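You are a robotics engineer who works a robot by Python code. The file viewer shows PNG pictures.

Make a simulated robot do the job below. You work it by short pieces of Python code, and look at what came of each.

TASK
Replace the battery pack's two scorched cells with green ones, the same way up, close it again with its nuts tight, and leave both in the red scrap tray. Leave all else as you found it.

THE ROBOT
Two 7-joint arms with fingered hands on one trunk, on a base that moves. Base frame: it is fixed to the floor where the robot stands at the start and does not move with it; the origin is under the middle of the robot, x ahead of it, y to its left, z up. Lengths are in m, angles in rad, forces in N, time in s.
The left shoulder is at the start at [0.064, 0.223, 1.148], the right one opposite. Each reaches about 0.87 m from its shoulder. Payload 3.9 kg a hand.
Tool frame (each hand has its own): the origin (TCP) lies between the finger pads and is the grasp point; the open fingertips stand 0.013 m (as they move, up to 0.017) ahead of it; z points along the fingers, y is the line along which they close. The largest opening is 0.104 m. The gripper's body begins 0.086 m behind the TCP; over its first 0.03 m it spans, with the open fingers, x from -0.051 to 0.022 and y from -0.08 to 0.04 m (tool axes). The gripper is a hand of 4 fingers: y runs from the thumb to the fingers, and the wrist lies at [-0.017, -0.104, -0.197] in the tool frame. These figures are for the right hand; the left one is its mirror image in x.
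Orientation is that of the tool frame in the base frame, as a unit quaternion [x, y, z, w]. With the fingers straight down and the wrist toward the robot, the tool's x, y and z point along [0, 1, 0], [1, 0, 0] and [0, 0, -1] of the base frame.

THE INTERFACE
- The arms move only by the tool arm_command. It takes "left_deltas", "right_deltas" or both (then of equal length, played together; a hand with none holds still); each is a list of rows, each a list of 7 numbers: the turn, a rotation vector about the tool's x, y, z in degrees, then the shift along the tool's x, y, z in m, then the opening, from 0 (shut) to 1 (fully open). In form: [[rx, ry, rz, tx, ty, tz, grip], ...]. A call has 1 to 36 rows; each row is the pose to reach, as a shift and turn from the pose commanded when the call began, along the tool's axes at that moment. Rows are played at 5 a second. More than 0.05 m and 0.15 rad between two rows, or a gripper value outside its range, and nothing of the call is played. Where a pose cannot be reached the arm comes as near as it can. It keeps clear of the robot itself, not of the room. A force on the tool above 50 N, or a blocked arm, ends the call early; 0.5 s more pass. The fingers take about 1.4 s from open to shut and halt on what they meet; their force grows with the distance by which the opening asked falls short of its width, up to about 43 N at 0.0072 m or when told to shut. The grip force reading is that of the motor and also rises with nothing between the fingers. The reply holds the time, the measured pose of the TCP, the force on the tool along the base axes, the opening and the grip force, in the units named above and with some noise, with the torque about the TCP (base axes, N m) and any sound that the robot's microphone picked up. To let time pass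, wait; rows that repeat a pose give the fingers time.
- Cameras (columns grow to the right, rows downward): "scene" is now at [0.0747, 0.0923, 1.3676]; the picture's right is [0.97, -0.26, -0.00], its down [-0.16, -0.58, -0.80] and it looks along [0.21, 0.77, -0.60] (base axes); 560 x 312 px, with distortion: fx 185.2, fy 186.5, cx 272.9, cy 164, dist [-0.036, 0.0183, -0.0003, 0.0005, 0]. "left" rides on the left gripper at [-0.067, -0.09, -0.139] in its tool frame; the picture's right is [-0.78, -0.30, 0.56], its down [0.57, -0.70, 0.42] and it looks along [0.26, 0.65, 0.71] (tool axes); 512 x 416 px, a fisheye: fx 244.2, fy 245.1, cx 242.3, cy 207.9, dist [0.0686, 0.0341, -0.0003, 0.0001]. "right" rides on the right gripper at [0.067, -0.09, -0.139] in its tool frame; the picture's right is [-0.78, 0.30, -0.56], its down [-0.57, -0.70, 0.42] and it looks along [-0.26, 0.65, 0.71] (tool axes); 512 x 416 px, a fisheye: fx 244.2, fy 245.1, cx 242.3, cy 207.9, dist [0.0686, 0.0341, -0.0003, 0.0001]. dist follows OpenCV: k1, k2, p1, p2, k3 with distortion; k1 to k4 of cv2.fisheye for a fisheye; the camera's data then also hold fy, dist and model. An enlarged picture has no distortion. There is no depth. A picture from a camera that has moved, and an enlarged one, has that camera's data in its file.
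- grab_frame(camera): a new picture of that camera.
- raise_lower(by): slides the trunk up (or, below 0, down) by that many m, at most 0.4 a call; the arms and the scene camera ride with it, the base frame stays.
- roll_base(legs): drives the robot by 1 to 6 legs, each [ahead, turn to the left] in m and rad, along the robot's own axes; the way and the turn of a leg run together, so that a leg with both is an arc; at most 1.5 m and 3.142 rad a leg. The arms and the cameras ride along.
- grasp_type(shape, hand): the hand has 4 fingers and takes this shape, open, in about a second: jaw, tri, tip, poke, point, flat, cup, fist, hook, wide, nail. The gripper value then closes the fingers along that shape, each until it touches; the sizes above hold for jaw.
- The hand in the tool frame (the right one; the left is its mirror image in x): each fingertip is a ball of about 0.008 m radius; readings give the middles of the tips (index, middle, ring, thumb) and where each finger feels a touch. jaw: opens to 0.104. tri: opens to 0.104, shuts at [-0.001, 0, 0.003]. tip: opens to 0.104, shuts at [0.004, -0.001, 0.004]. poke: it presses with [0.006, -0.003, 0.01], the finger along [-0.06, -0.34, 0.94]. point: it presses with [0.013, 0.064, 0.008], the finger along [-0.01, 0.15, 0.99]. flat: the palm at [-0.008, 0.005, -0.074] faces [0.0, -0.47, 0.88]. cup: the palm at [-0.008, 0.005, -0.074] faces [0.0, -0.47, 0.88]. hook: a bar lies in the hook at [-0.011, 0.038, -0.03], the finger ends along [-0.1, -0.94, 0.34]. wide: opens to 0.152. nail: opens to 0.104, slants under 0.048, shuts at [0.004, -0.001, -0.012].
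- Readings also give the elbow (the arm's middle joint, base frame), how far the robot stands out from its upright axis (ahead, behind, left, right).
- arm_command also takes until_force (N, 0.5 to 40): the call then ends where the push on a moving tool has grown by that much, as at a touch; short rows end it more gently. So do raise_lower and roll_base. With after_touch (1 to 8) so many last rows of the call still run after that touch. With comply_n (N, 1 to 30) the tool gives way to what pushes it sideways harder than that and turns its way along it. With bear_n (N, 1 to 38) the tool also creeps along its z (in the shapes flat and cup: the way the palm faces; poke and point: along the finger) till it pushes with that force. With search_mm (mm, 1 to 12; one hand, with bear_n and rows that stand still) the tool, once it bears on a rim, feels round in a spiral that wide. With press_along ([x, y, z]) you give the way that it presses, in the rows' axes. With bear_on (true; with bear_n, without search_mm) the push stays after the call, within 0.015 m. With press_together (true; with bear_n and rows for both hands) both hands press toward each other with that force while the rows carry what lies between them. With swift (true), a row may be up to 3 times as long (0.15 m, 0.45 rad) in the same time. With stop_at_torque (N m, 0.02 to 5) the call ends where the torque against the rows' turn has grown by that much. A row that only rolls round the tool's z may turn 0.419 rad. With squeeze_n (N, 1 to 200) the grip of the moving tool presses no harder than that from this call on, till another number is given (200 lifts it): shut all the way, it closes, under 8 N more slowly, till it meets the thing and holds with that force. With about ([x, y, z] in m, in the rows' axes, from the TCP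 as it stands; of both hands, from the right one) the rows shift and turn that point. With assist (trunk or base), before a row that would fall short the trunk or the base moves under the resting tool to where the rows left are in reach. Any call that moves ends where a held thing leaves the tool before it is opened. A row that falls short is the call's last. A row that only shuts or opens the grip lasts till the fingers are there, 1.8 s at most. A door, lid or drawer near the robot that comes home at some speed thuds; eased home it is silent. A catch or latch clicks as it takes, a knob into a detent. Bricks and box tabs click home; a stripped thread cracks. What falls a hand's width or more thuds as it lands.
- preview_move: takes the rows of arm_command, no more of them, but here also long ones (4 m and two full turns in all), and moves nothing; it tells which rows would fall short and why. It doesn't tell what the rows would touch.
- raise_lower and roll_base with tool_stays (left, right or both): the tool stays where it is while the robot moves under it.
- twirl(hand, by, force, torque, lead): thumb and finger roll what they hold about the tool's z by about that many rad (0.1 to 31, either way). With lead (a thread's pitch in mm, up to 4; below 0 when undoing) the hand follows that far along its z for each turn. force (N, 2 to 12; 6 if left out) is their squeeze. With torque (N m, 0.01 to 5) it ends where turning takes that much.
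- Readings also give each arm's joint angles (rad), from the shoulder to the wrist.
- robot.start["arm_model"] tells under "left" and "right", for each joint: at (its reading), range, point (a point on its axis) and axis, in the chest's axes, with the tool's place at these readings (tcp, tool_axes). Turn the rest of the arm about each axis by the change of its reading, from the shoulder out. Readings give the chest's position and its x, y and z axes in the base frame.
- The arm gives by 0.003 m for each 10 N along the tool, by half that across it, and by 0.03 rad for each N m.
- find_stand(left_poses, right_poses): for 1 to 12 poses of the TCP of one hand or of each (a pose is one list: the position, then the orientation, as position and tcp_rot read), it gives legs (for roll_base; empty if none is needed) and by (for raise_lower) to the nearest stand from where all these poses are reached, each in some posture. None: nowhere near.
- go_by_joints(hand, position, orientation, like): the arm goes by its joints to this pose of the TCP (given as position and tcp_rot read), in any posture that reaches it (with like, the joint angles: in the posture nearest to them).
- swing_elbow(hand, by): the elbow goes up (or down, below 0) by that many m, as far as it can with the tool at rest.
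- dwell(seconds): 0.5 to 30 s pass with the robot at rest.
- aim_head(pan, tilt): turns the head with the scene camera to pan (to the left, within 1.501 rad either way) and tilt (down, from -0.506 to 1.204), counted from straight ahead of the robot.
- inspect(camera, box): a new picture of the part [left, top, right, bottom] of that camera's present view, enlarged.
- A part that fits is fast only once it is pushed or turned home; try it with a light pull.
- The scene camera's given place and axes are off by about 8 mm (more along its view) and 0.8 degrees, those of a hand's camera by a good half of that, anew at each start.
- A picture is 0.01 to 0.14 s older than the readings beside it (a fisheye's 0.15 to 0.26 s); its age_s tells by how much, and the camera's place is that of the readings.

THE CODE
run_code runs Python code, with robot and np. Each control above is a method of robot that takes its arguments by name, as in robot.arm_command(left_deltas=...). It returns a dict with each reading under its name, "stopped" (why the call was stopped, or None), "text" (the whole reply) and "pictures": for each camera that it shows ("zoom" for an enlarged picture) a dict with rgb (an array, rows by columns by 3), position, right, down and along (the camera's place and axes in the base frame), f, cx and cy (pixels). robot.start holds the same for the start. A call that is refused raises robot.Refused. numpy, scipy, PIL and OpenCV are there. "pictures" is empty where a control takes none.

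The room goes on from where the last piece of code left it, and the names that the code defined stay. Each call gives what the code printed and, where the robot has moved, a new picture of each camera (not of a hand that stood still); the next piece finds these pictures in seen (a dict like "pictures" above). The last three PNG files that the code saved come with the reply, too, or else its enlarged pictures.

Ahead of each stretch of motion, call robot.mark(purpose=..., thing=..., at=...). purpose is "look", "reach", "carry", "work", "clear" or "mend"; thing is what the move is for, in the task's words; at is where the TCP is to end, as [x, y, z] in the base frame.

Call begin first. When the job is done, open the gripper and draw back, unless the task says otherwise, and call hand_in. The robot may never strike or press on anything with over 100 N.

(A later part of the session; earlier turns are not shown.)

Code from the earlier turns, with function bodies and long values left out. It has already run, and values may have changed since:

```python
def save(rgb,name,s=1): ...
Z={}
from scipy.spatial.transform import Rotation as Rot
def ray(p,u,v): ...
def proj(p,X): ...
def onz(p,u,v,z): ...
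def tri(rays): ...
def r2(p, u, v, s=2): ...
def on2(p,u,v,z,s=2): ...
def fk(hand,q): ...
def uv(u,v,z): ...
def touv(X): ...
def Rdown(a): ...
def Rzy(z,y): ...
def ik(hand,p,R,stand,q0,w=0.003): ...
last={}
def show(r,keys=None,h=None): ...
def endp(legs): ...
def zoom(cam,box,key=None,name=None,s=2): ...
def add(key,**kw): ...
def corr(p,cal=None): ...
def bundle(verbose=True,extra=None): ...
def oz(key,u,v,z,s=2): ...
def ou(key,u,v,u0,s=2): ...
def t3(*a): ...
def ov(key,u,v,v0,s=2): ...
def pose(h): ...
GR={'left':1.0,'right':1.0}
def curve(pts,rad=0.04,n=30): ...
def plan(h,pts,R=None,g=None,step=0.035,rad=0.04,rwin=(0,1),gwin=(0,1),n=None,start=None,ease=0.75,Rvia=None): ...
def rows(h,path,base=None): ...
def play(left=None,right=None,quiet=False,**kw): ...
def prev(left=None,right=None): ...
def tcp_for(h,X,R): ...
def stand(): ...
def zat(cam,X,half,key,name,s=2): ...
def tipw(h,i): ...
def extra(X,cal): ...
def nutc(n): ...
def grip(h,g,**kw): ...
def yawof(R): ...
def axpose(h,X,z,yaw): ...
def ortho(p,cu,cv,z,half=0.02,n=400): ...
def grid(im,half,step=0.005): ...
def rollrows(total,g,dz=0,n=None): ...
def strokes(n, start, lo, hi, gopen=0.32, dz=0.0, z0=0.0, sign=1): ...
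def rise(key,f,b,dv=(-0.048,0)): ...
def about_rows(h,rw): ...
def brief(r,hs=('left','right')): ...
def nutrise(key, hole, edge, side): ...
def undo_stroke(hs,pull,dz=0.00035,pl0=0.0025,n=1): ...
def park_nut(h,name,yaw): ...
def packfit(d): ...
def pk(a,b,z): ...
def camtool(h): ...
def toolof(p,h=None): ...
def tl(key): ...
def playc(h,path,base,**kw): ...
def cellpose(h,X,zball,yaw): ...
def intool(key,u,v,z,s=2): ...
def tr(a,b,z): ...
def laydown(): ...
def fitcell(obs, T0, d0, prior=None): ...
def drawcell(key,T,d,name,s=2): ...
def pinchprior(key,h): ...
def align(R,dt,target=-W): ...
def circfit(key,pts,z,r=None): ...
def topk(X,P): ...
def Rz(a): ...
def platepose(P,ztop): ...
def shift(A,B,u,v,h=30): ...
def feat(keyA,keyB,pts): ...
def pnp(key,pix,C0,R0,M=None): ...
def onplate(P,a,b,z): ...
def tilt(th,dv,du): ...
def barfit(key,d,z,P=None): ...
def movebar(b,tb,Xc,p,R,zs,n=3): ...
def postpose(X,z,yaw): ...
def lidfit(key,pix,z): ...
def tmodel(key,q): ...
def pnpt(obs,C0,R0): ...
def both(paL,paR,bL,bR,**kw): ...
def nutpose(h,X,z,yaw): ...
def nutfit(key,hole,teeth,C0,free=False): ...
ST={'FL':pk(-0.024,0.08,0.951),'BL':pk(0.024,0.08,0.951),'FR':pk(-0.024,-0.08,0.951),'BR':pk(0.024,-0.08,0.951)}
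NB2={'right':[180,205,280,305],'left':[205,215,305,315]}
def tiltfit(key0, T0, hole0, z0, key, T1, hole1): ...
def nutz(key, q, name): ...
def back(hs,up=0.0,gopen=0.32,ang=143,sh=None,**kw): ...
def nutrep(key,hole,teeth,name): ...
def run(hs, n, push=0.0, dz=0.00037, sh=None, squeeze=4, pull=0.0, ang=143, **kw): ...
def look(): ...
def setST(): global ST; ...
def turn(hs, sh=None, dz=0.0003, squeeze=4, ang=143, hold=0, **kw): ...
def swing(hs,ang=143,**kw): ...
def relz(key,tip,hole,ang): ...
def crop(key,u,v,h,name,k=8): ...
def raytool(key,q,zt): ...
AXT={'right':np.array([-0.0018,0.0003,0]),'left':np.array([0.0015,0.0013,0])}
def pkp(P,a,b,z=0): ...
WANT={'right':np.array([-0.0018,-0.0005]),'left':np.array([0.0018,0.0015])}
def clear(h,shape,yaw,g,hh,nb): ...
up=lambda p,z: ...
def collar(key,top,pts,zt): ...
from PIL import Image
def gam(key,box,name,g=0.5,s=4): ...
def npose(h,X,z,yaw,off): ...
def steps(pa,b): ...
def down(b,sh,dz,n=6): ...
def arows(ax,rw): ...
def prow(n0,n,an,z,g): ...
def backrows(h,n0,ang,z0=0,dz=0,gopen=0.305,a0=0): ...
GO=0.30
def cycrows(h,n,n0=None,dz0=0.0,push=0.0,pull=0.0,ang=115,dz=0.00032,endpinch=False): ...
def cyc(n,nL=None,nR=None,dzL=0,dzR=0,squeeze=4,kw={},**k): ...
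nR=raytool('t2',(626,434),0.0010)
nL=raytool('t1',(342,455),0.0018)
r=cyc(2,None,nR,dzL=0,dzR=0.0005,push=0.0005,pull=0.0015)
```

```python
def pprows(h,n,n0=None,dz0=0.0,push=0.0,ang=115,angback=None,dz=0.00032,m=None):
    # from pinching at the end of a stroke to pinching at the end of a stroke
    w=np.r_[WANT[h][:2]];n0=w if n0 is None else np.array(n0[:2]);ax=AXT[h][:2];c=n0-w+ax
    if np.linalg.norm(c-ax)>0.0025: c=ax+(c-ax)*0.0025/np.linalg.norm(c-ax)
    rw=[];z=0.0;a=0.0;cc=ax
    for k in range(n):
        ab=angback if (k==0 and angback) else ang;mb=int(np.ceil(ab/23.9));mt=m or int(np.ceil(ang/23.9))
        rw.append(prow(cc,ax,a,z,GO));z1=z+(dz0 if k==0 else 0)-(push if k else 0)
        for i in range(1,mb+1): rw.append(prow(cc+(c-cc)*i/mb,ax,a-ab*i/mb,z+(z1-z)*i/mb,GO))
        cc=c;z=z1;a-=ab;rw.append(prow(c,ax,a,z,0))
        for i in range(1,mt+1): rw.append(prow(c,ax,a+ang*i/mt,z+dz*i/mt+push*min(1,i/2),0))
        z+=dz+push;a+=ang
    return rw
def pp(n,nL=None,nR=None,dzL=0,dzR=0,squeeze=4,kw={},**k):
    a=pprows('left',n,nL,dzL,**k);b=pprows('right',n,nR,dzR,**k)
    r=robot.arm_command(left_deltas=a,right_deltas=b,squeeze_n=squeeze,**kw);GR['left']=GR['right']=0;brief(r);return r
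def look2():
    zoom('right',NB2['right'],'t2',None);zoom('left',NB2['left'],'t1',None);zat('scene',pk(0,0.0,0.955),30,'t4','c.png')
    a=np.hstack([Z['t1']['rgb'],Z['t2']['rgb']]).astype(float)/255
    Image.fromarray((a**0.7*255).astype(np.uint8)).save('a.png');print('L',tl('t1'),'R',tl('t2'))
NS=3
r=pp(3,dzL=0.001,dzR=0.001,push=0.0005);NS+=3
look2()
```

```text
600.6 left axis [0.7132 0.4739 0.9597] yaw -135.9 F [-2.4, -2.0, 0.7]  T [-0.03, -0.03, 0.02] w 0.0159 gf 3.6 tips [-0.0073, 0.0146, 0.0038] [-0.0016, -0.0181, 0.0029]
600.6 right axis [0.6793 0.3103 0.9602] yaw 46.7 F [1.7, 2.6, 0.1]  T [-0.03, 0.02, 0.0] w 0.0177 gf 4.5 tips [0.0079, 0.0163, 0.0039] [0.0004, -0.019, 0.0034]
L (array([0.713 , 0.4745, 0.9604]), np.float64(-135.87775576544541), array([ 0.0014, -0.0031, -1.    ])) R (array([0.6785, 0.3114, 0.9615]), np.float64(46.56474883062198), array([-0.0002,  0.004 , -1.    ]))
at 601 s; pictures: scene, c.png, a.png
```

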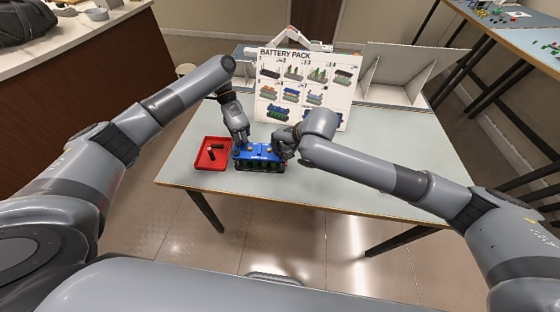

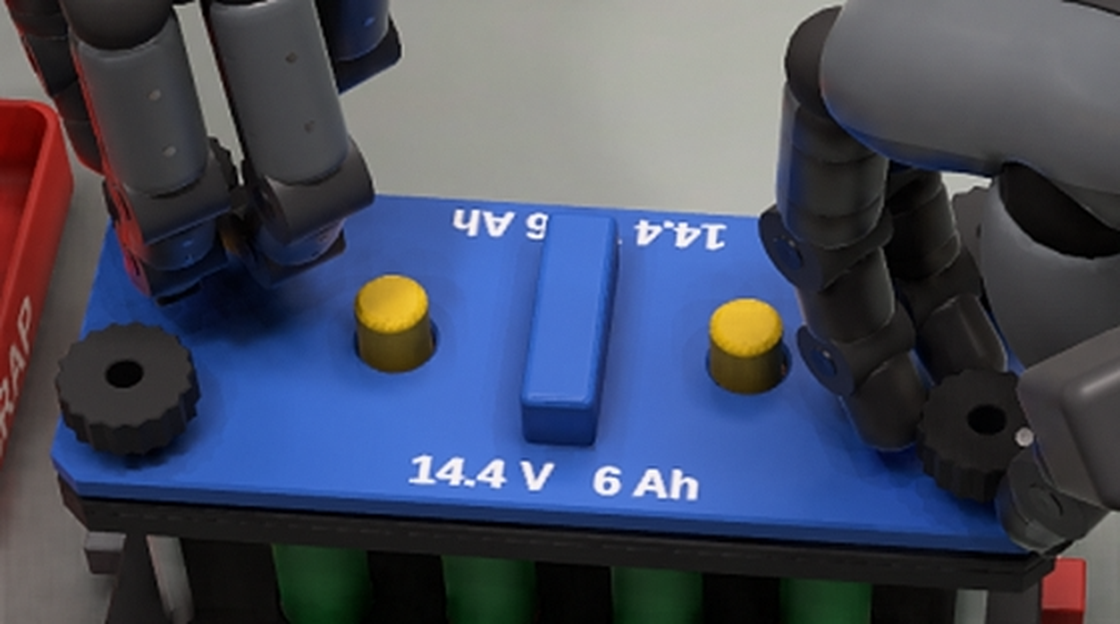

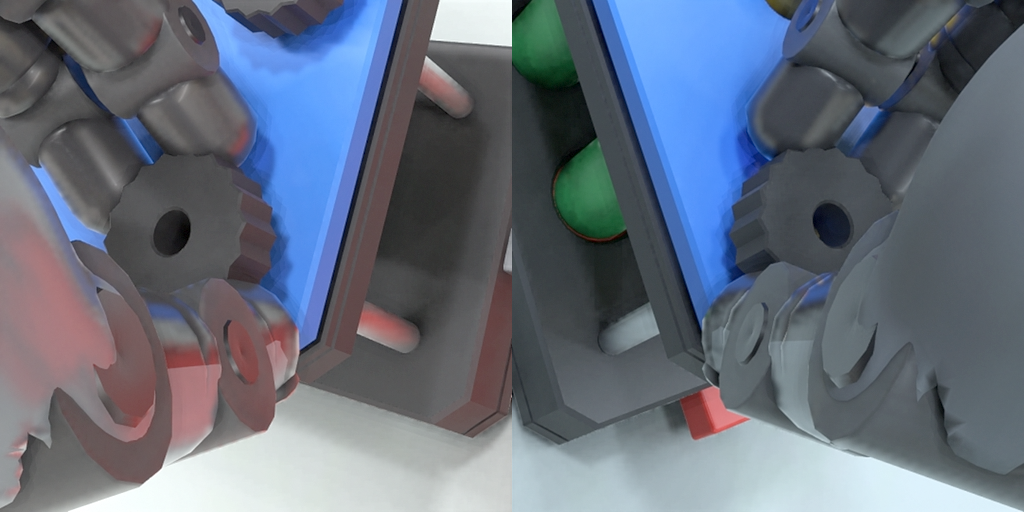

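```python
Z['s6L']=Z['t1'];Z['s6R']=Z['t2'];Z['s6S']=Z['t4']
save(Z['t1']['rgb'],'a.png',2);save(Z['t2']['rgb'],'b.png',2)
zat('right',ST['BL']+[0,0,0.003],22,'x2','c.png')
```

```text
at 601 s; pictures: a.png, b.png, c.png
```

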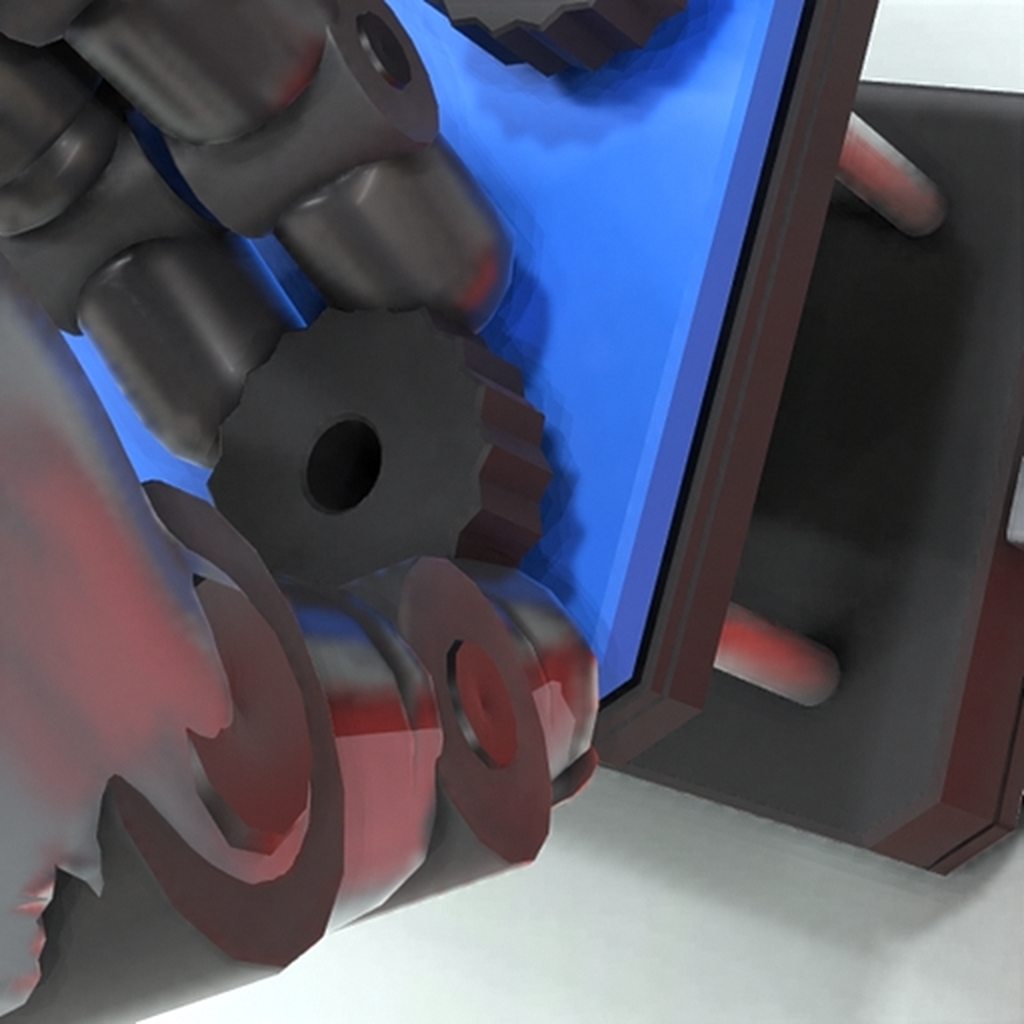

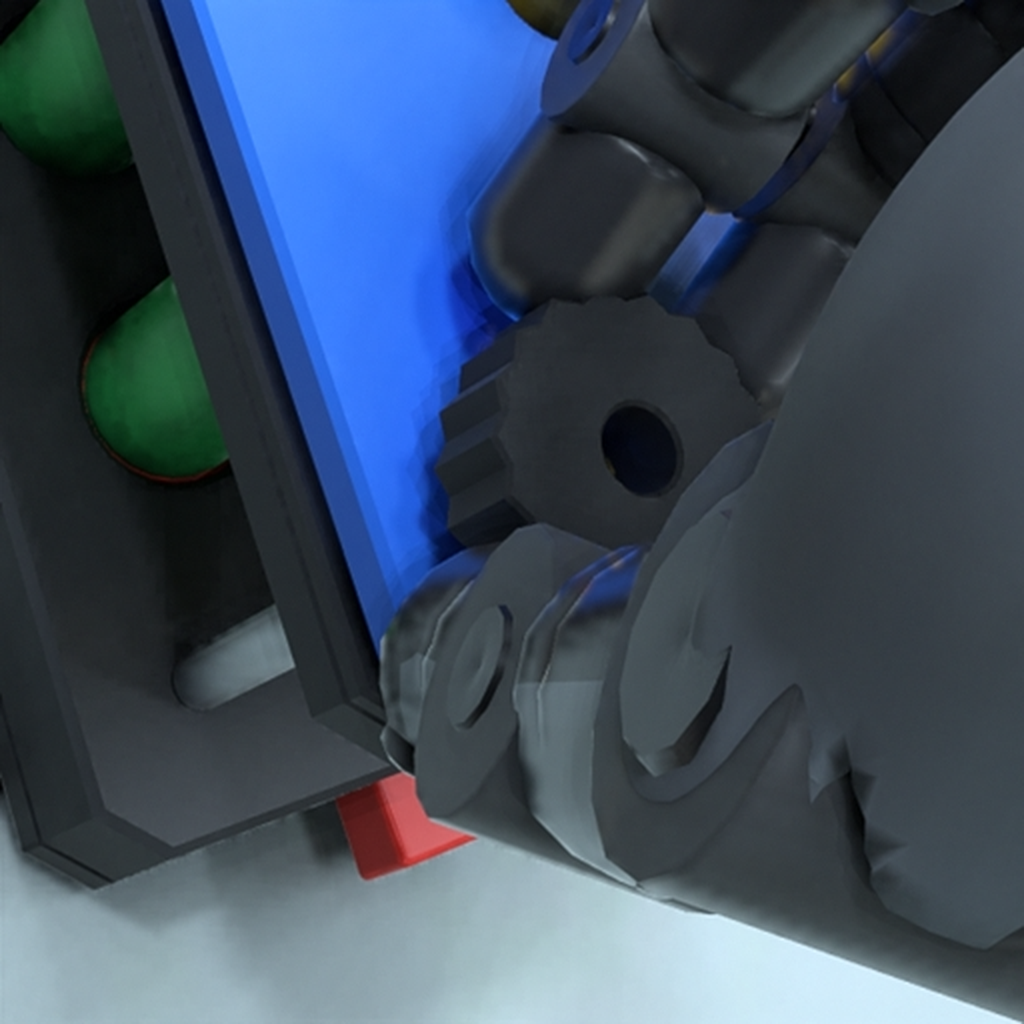

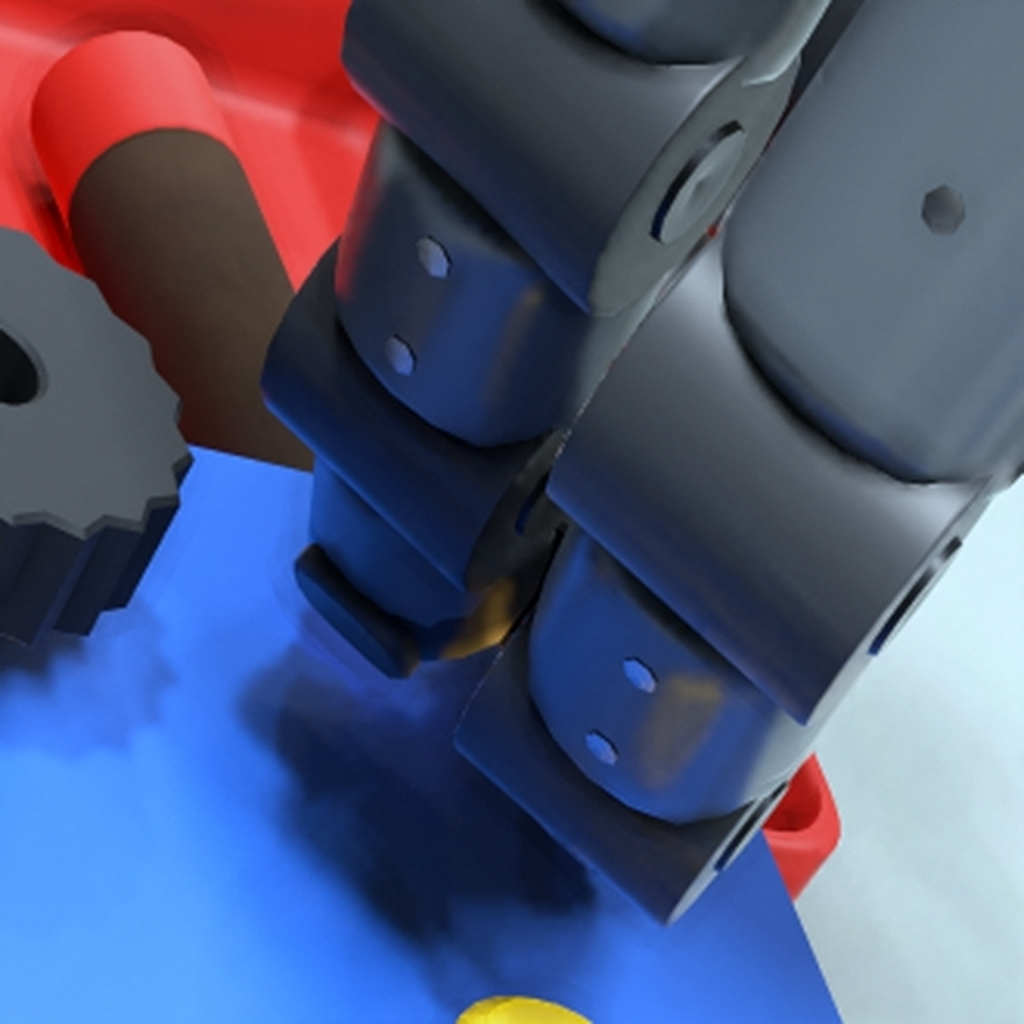

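```python
nR=raytool('t2',(642,448),0.0008);nL=raytool('t1',(342,465),0.0008);print(nR,nL)
r=pp(3,nL=0.5*(nL[:2]+WANT['left']),nR=0.5*(nR[:2]+WANT['right']),dzL=-0.0005,dzR=-0.0005,push=0.0);NS+=3
look2()
```

```text
[-0.0027  0.0002  0.0008] [0.0025 0.0001 0.0008]
613.7 left axis [0.7139 0.4724 0.9589] yaw -135.7 F [-2.4, -1.5, 0.7]  T [-0.01, 0.01, 0.02] w 0.0197 gf 3.3 tips [-0.0078, 0.0163, 0.0039] [-0.0011, -0.0194, 0.002]
613.7 right axis [0.6792 0.31   0.9581] yaw 46.9 F [1.0, 0.5, 0.0]  T [0.03, -0.01, 0.04] w 0.0186 gf 3.1 tips [0.0079, 0.0163, 0.0039] [0.0, -0.0173, 0.003]
L (array([0.7129, 0.475 , 0.9595]), np.float64(-135.68574564681197), array([-0.0063, -0.0005, -1.    ])) R (array([0.6775, 0.3102, 0.9596]), np.float64(46.78548620182364), array([-0.0011,  0.0083, -1.    ]))
at 614 s; pictures: scene, left, c.png, a.png
```

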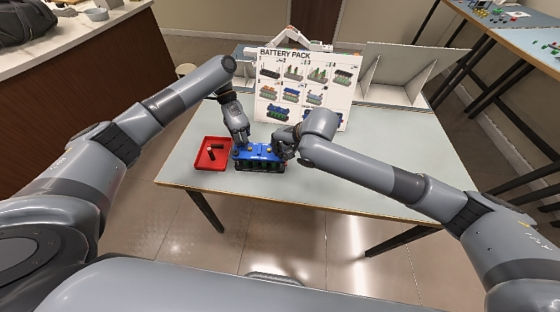

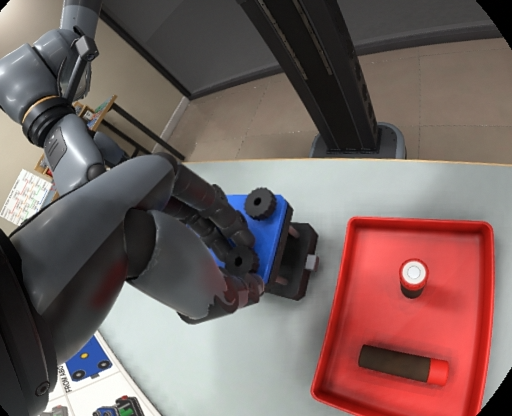

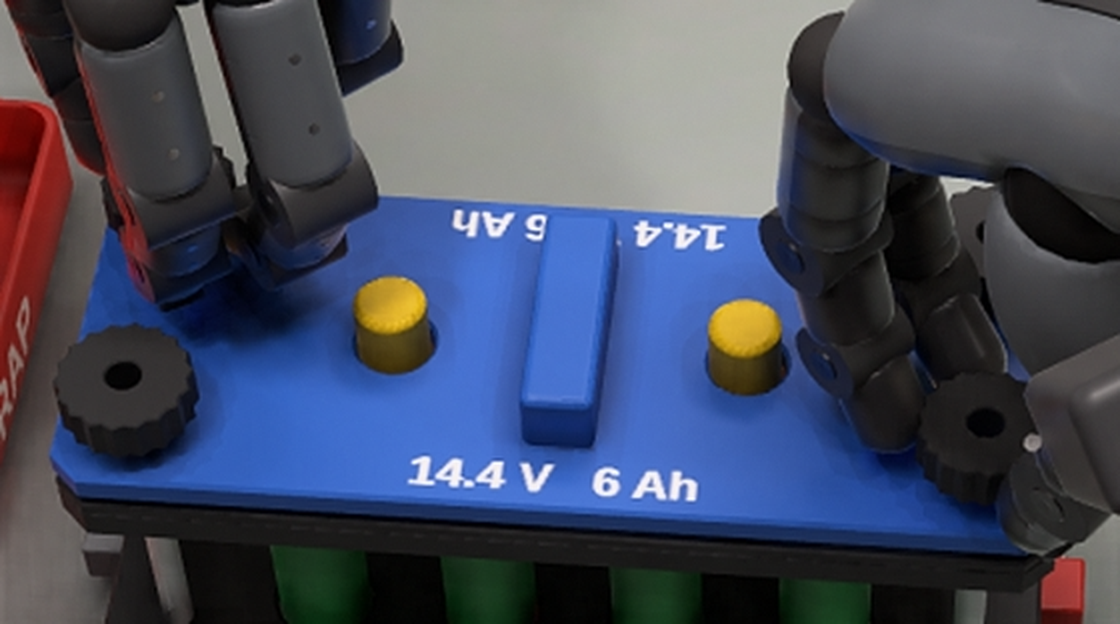

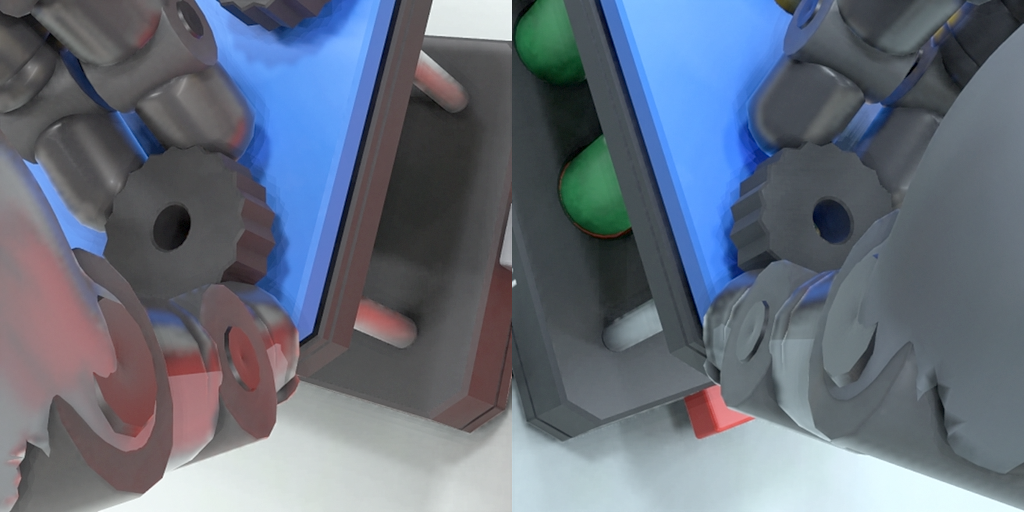

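```python
nR=raytool('t2',(640,442),0.0008);nL=raytool('t1',(342,454),0.0008);print(nR,nL)
r=pp(3,nL=0.5*(nL[:2]+WANT['left']),nR=0.5*(nR[:2]+WANT['right']),dz=0.00025,kw=dict(stop_at_torque=0.09));NS+=3
look2()
```

```text
[-0.0024  0.0005  0.0008] [0.0022 0.0009 0.0008]
627.2 left axis [0.7135 0.4721 0.9582] yaw -135.7 F [0.2, -2.3, -0.8]  T [0.0, -0.02, 0.0] w 0.0188 gf 3.9 tips [-0.0078, 0.0163, 0.0039] [0.0006, -0.0183, 0.0032]
627.2 right axis [0.6796 0.3103 0.9578] yaw 46.9 F [-0.5, 1.7, -0.3]  T [0.01, 0.0, 0.04] w 0.0188 gf 3.5 tips [0.008, 0.0152, 0.0042] [-0.0014, -0.0195, 0.0032]
L (array([0.7124, 0.4746, 0.9602]), np.float64(-135.74530630750132), array([-0.0043, -0.0005, -1.    ])) R (array([0.6793, 0.3115, 0.9577]), np.float64(46.75013436486775), array([ 0.0012,  0.0039, -1.    ]))
at 627 s; pictures: scene, c.png, a.png
```

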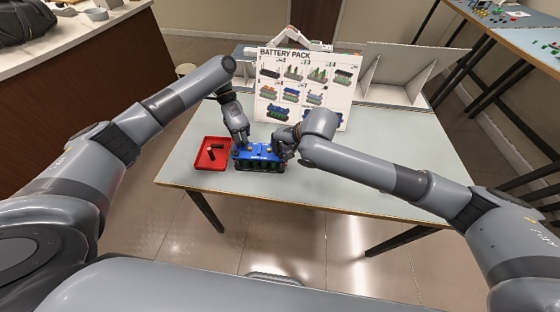

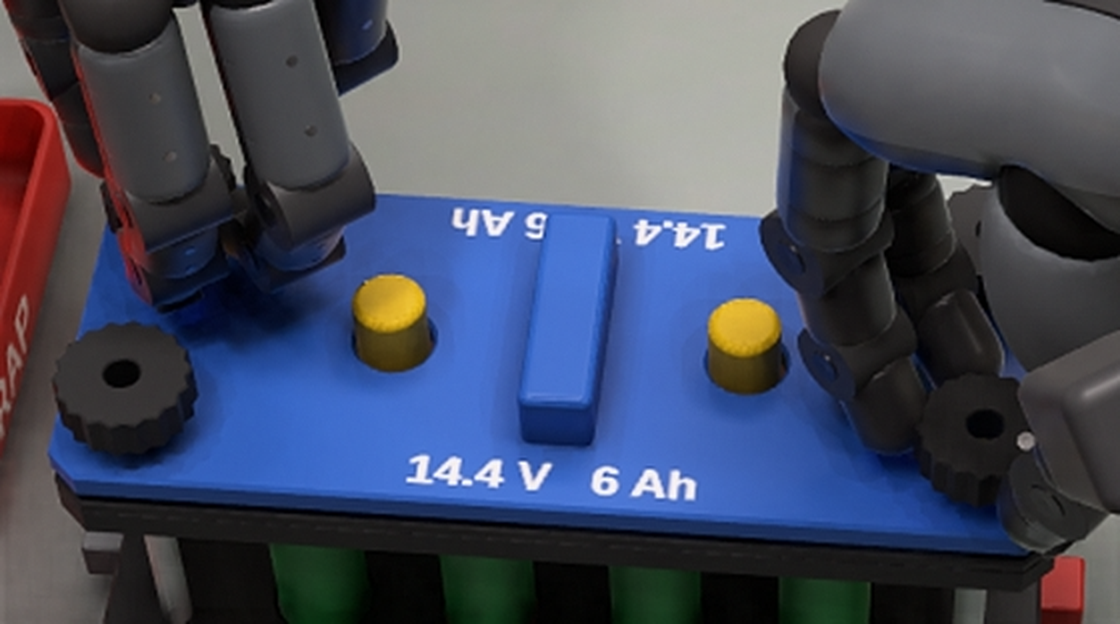

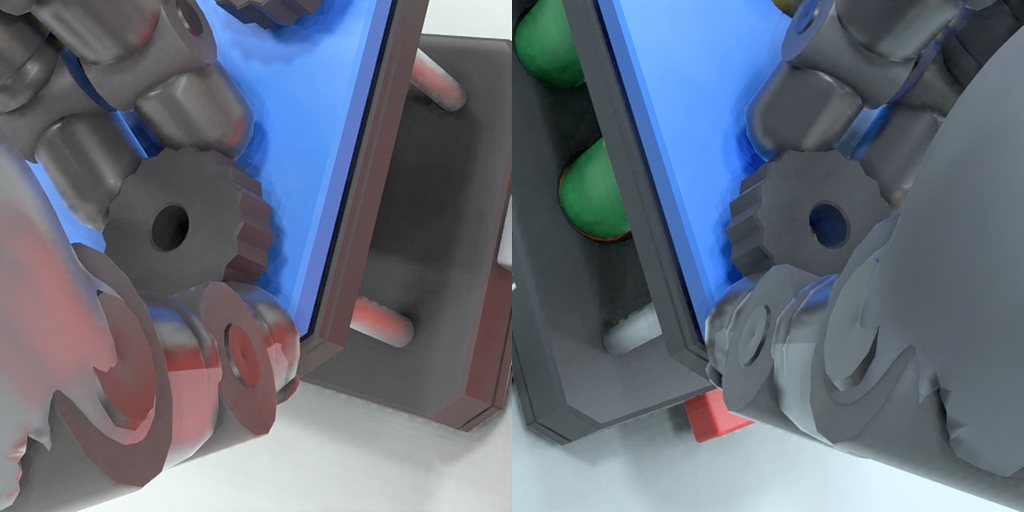

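```python
r=pp(2,dz=0.0,m=8,squeeze=6,kw=dict(stop_at_torque=0.09));NS+=2
look2()
```

```text
637.5 left axis [0.7151 0.4724 0.9575] yaw -134.9 F [2.8, -2.2, 0.9]  T [-0.02, -0.01, 0.19] w 0.0181 gf 5.7 tips [-0.0074, 0.0175, 0.0039] [-0.0001, -0.0179, 0.003]
637.5 right axis [0.6795 0.311  0.9587] yaw 48.6 F [-0.7, 0.4, 1.2]  T [0.0, -0.03, 0.12] w 0.0173 gf 6.1 tips [0.0073, 0.0152, 0.0025] [-0.0001, -0.0181, 0.0023]
STOPPED stopped in row 30 (left hand): the torque grew by the amount asked; the commanded pose is now the measured one
L (array([0.7164, 0.4717, 0.9584]), np.float64(-134.8262604592415), array([-0.001 , -0.0093, -1.    ])) R (array([0.6777, 0.3103, 0.9582]), np.float64(48.546847027011864), array([-0.0065,  0.0051, -1.    ]))
at 638 s; pictures: scene, c.png, a.png
```

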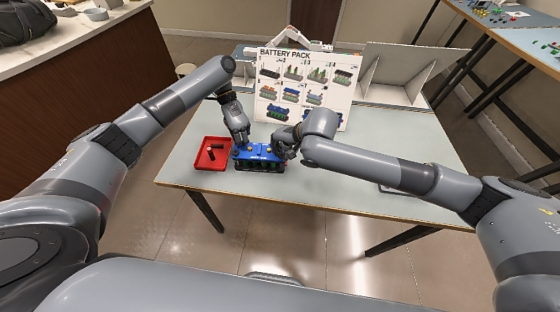

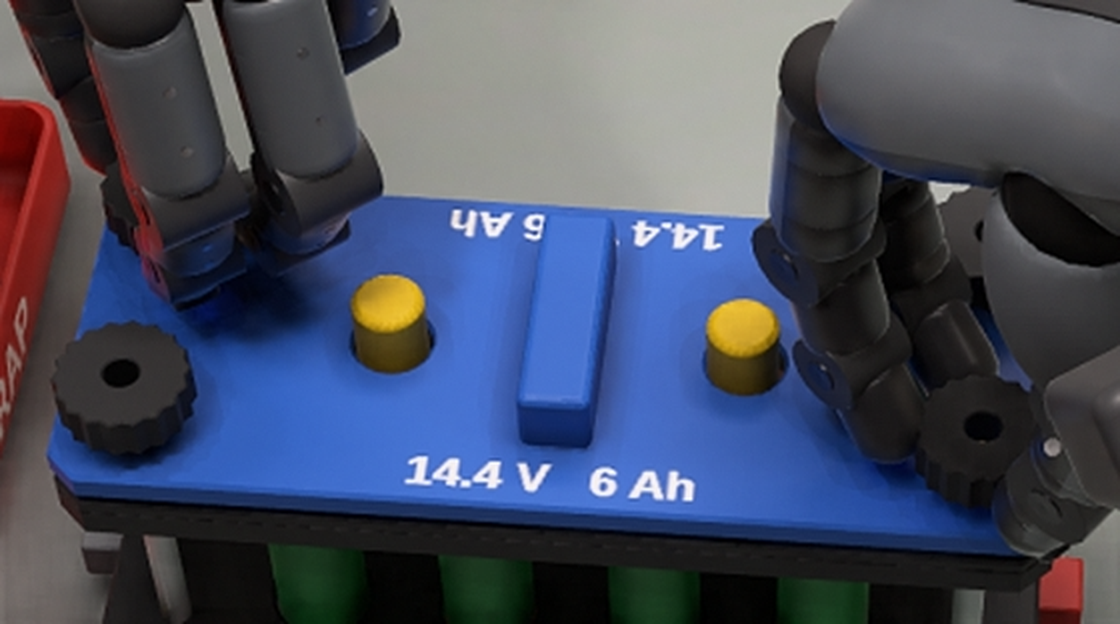

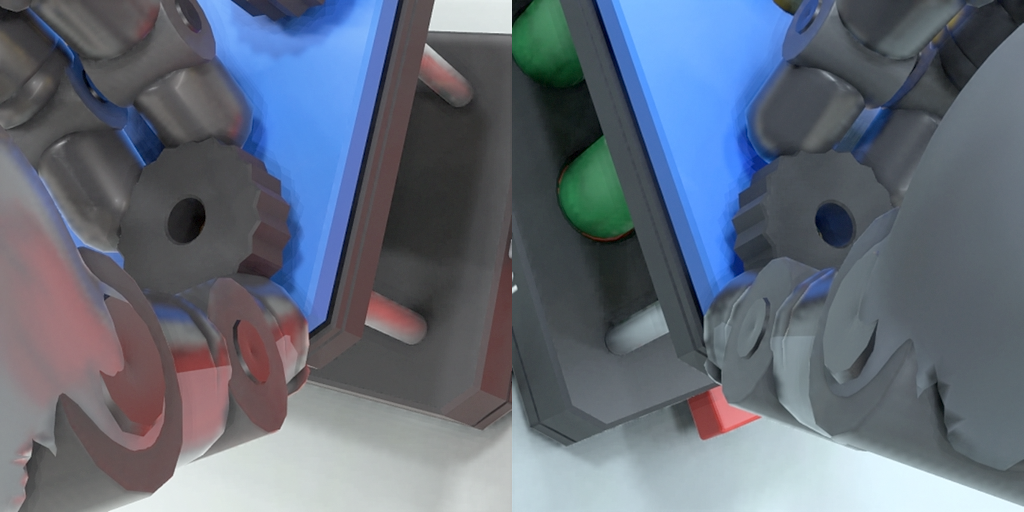

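```python
def tq(n=12):
    T={h:[] for h in('left','right')};F={h:[] for h in T}
    for i in range(n):
        q=robot.grab_frame(camera='scene')
        for h in T:
            if h+'_wrist_torque' in q: T[h].append(q[h+'_wrist_torque']);F[h].append(q[h+'_ft_force'])
    for h in T: print(h,'T',np.mean(T[h],0) if T[h] else None,np.std(T[h],0) if T[h] else None,'F',np.mean(F[h],0) if T[h] else None)
    return q
q=tq();print(q.keys())
```

```text
left T None None F None
right T None None F None
dict_keys(['stopped', 'text', 'taken', 'pictures'])
at 638 s; pictures: none, as the robot has not moved
```

```python
def tighten(h,ang,m,dT,squeeze=None,ax=None):
    ax=AXT[h][:2] if ax is None else ax
    rw=[prow(ax,ax,ang*i/m,0,0) for i in range(1,m+1)]
    k=dict(squeeze_n=squeeze) if squeeze else {}
    r=robot.arm_command(**{h+'_deltas':rw},stop_at_torque=dT,**k);brief(r);return r
robot.mark(purpose='work',thing='nut FR',at=[float(x) for x in pose('right')[0]])
r=tighten('right',14,5,0.09)
look2()
```

```text
638.8 left axis [0.7151 0.4727 0.9577] yaw -134.9 F [2.8, -2.8, -0.7]  T [-0.01, 0.0, 0.18] w 0.0175 gf 6.0 tips [-0.0074, 0.0175, 0.0039] [-0.0001, -0.0179, 0.003]
638.8 right axis [0.6776 0.3132 0.9598] yaw 34.6 F [-3.5, 4.4, 0.2]  T [0.04, 0.01, 0.08] w 0.0144 gf 6.0 tips [0.0075, 0.013, 0.0039] [0.0007, -0.0169, 0.0023]
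L (array([0.7164, 0.4719, 0.9584]), np.float64(-134.77396759556567), array([-0.0004, -0.0101, -0.9999])) R (array([0.6779, 0.3141, 0.9583]), np.float64(34.651516621535706), array([-0.0095,  0.0084, -0.9999]))
at 639 s; pictures: scene, right, c.png, a.png
```

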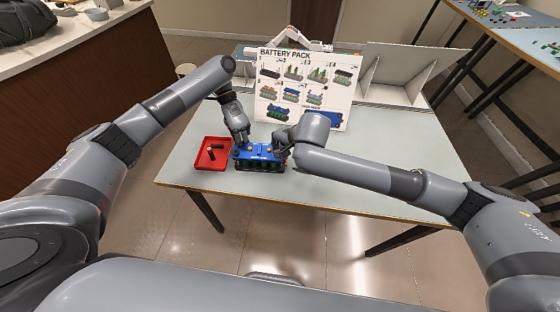

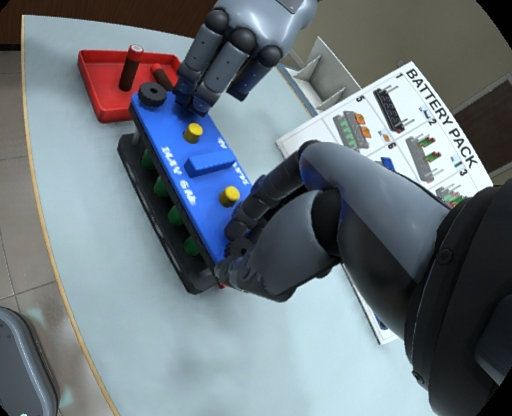

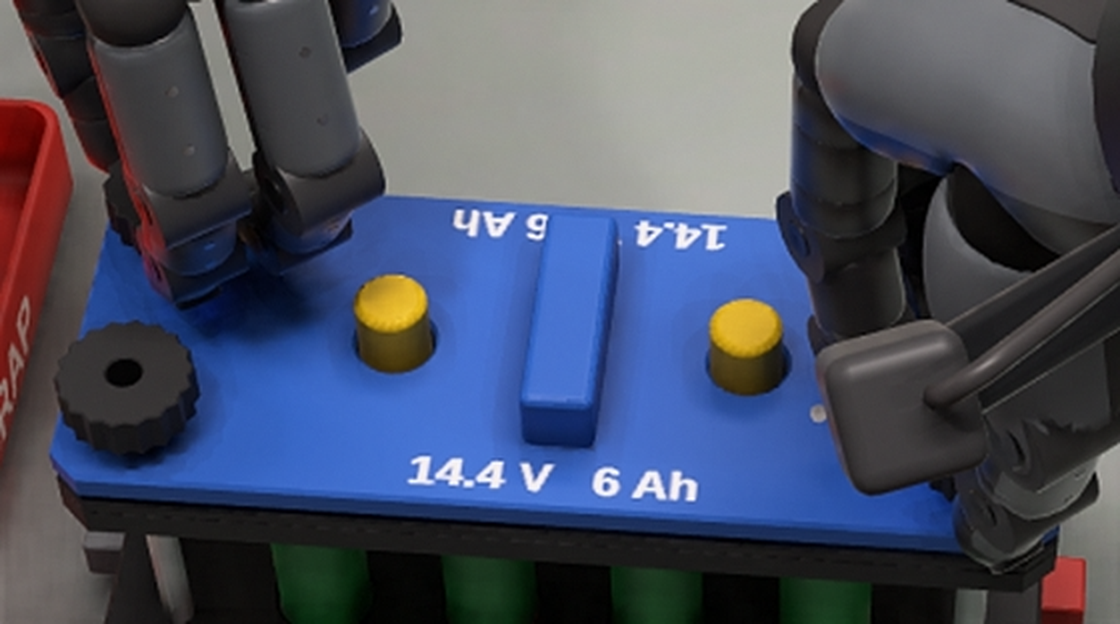

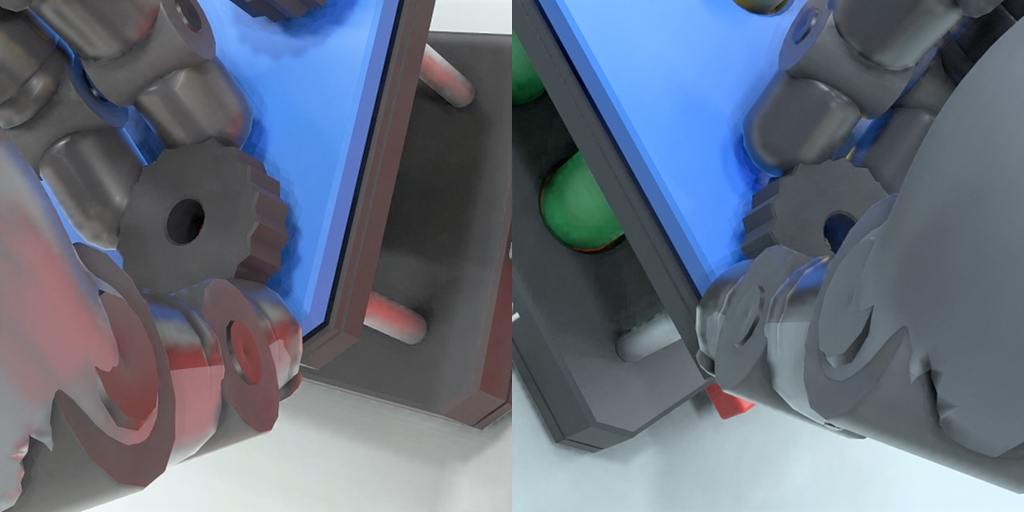

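```python
nR=raytool('t2',(672,474),0.001);nL=raytool('t1',(368,442),0.001);print(nR,nL)
def Tax(h,n):
    p,R=pose(h);F=np.array(last[h+'_ft_force']);T=np.array(last[h+'_wrist_torque']);d=-R@np.r_[n[:2],0.003]
    return round((T+np.cross(d,F))[2],3),np.round(R.T@F,1)
print(Tax('right',nR),Tax('left',nL),last['right_fingertips'],last['left_fingertips'])
```

```text
[-0.0059 -0.0001  0.001 ] [-0.      0.0006  0.001 ]
(np.float64(0.077), array([ 5.6,  0.6, -0.1])) (np.float64(0.178), array([3.9, 0.7, 0.7])) [[0.0075, 0.013, 0.0039], [-0.0116, 0.0164, 0.0046], [-0.03, -0.0055, -0.0641], [0.0007, -0.0169, 0.0023]] [[-0.0074, 0.0175, 0.0039], [0.0115, 0.013, 0.0035], [0.03, -0.0045, -0.0648], [-0.0001, -0.0179, 0.003]]
at 639 s; pictures: none, as the robot has not moved
```

```python
W2={'right':np.array([0.0008,0.0005]),'left':np.array([0.0025,0.0012])}
def backrows2(n0,w,ang,dz=0,g1=0.26,gopen=0.305):
    n0=np.array(n0[:2]);m=int(np.ceil((abs(ang)-8)/23.9))
    return [prow(n0,n0,0,0,g1),prow(n0,w,-8,0,g1+0.02)]+[prow(n0,w,-8-(ang-8)*i/m,dz*i/m,gopen) for i in range(1,m+1)]
# the unloaded arm comes back by about 1 mm toward the nut
r=robot.arm_command(right_deltas=backrows2(nR[:2]+[0.001,0],W2['right'],120,dz=0.0003));GR['right']=0.305;brief(r)
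look2()
```

```text
642.4 left axis [0.7154 0.4719 0.9577] yaw -135.2 F [2.9, -1.1, 0.1]  T [-0.02, 0.0, -0.03] w 0.0185 gf 5.7 tips [-0.0074, 0.0175, 0.0039] [-0.0001, -0.0187, 0.0009]
642.4 right axis [0.6823 0.3098 0.959 ] yaw 154.6 F [0.6, 0.9, 0.4]  T [-0.05, 0.01, 0.01] w 0.0307 gf 0.1 tips [0.0083, 0.0245, 0.004] [-0.0004, -0.0249, 0.0029]
L (array([0.715 , 0.4714, 0.9587]), np.float64(-135.1435518960121), array([ 0.0001, -0.0095, -1.    ])) R (array([0.6807, 0.3085, 0.958 ]), np.float64(154.4586348341723), array([-0.0112,  0.0101, -0.9999]))
at 642 s; pictures: scene, right, c.png, a.png
```

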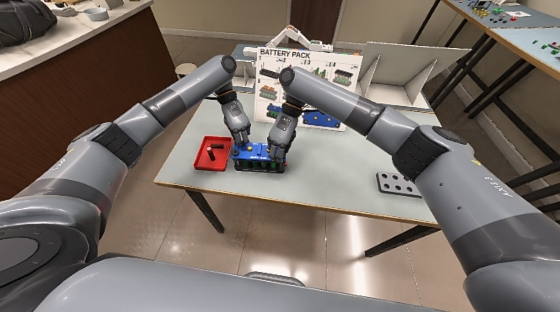

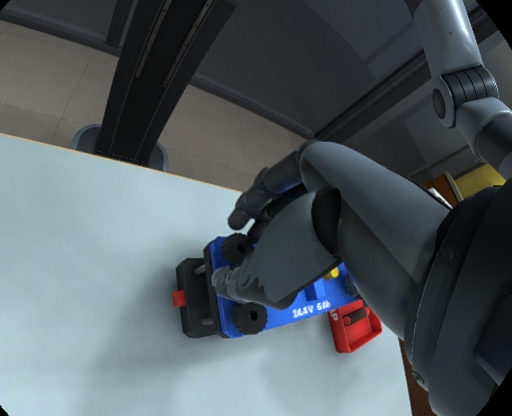

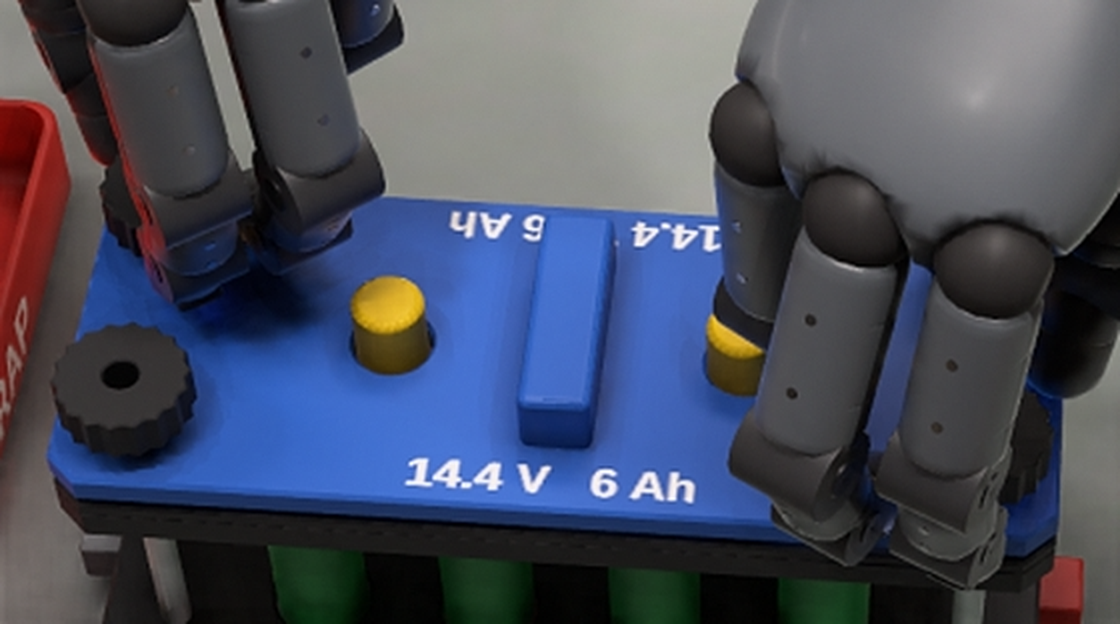

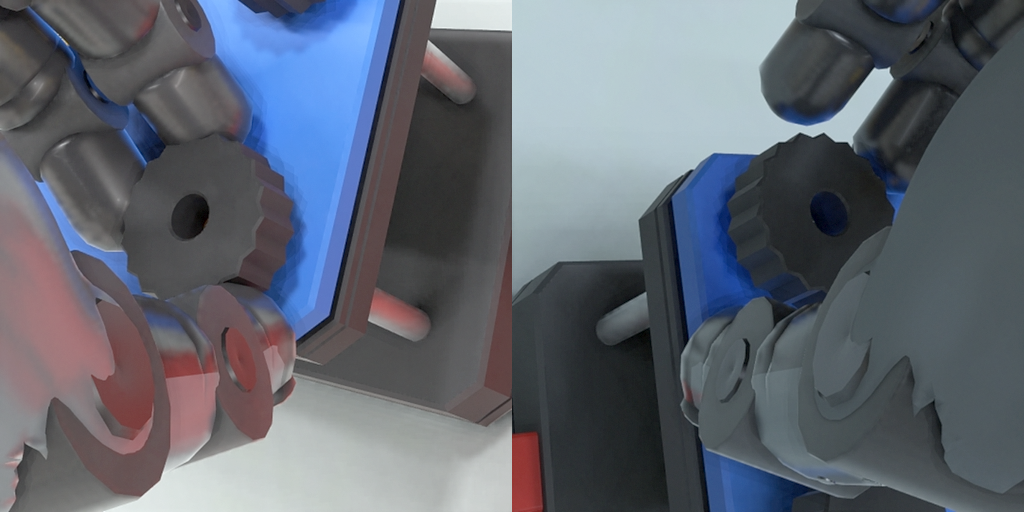

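```python
Z['aR0']=Z['t2'];Z['aL0']=Z['t1']
nR=raytool('t2',(634,428),0.0008);print(nR)
def tight2(h,n0,w,ang,m,dT,squeeze,dz=0):
    n0=np.array(n0[:2]);rw=[prow(n0,w,0,dz,GO),prow(n0,w,0,dz,0)]+[prow(n0,w,ang*i/m,dz,0) for i in range(1,m+1)]
    r=robot.arm_command(**{h+'_deltas':rw},stop_at_torque=dT,squeeze_n=squeeze);GR[h]=0;brief(r);return r
r=tight2('right',nR,W2['right'],45,9,0.16,8)
look2();save(Z['t2']['rgb'],'b.png',2)
```

```text
[-0.0015  0.0013  0.0008]
646.8 left axis [0.7164 0.4711 0.9579] yaw -135.0 F [1.5, -1.6, 0.4]  T [0.0, 0.01, -0.01] w 0.0171 gf 5.7 tips [-0.0074, 0.0175, 0.0039] [-0.0002, -0.0193, 0.0032]
646.8 right axis [0.684  0.3125 0.9575] yaw 119.4 F [2.1, 2.0, 0.2]  T [0.0, 0.0, 0.19] w 0.0159 gf 8.2 tips [0.0083, 0.0178, 0.0043] [-0.0012, -0.0167, 0.0028]
STOPPED stopped in row 10 (right hand): the torque grew by the amount asked; the commanded pose is now the measured one
L (array([0.7159, 0.4715, 0.9595]), np.float64(-134.95066560753375), array([-0.002, -0.007, -1.   ])) R (array([0.6828, 0.3123, 0.9581]), np.float64(119.24290594508541), array([-0.0049,  0.0105, -0.9999]))
at 647 s; pictures: scene, right, c.png, a.png, b.png
```

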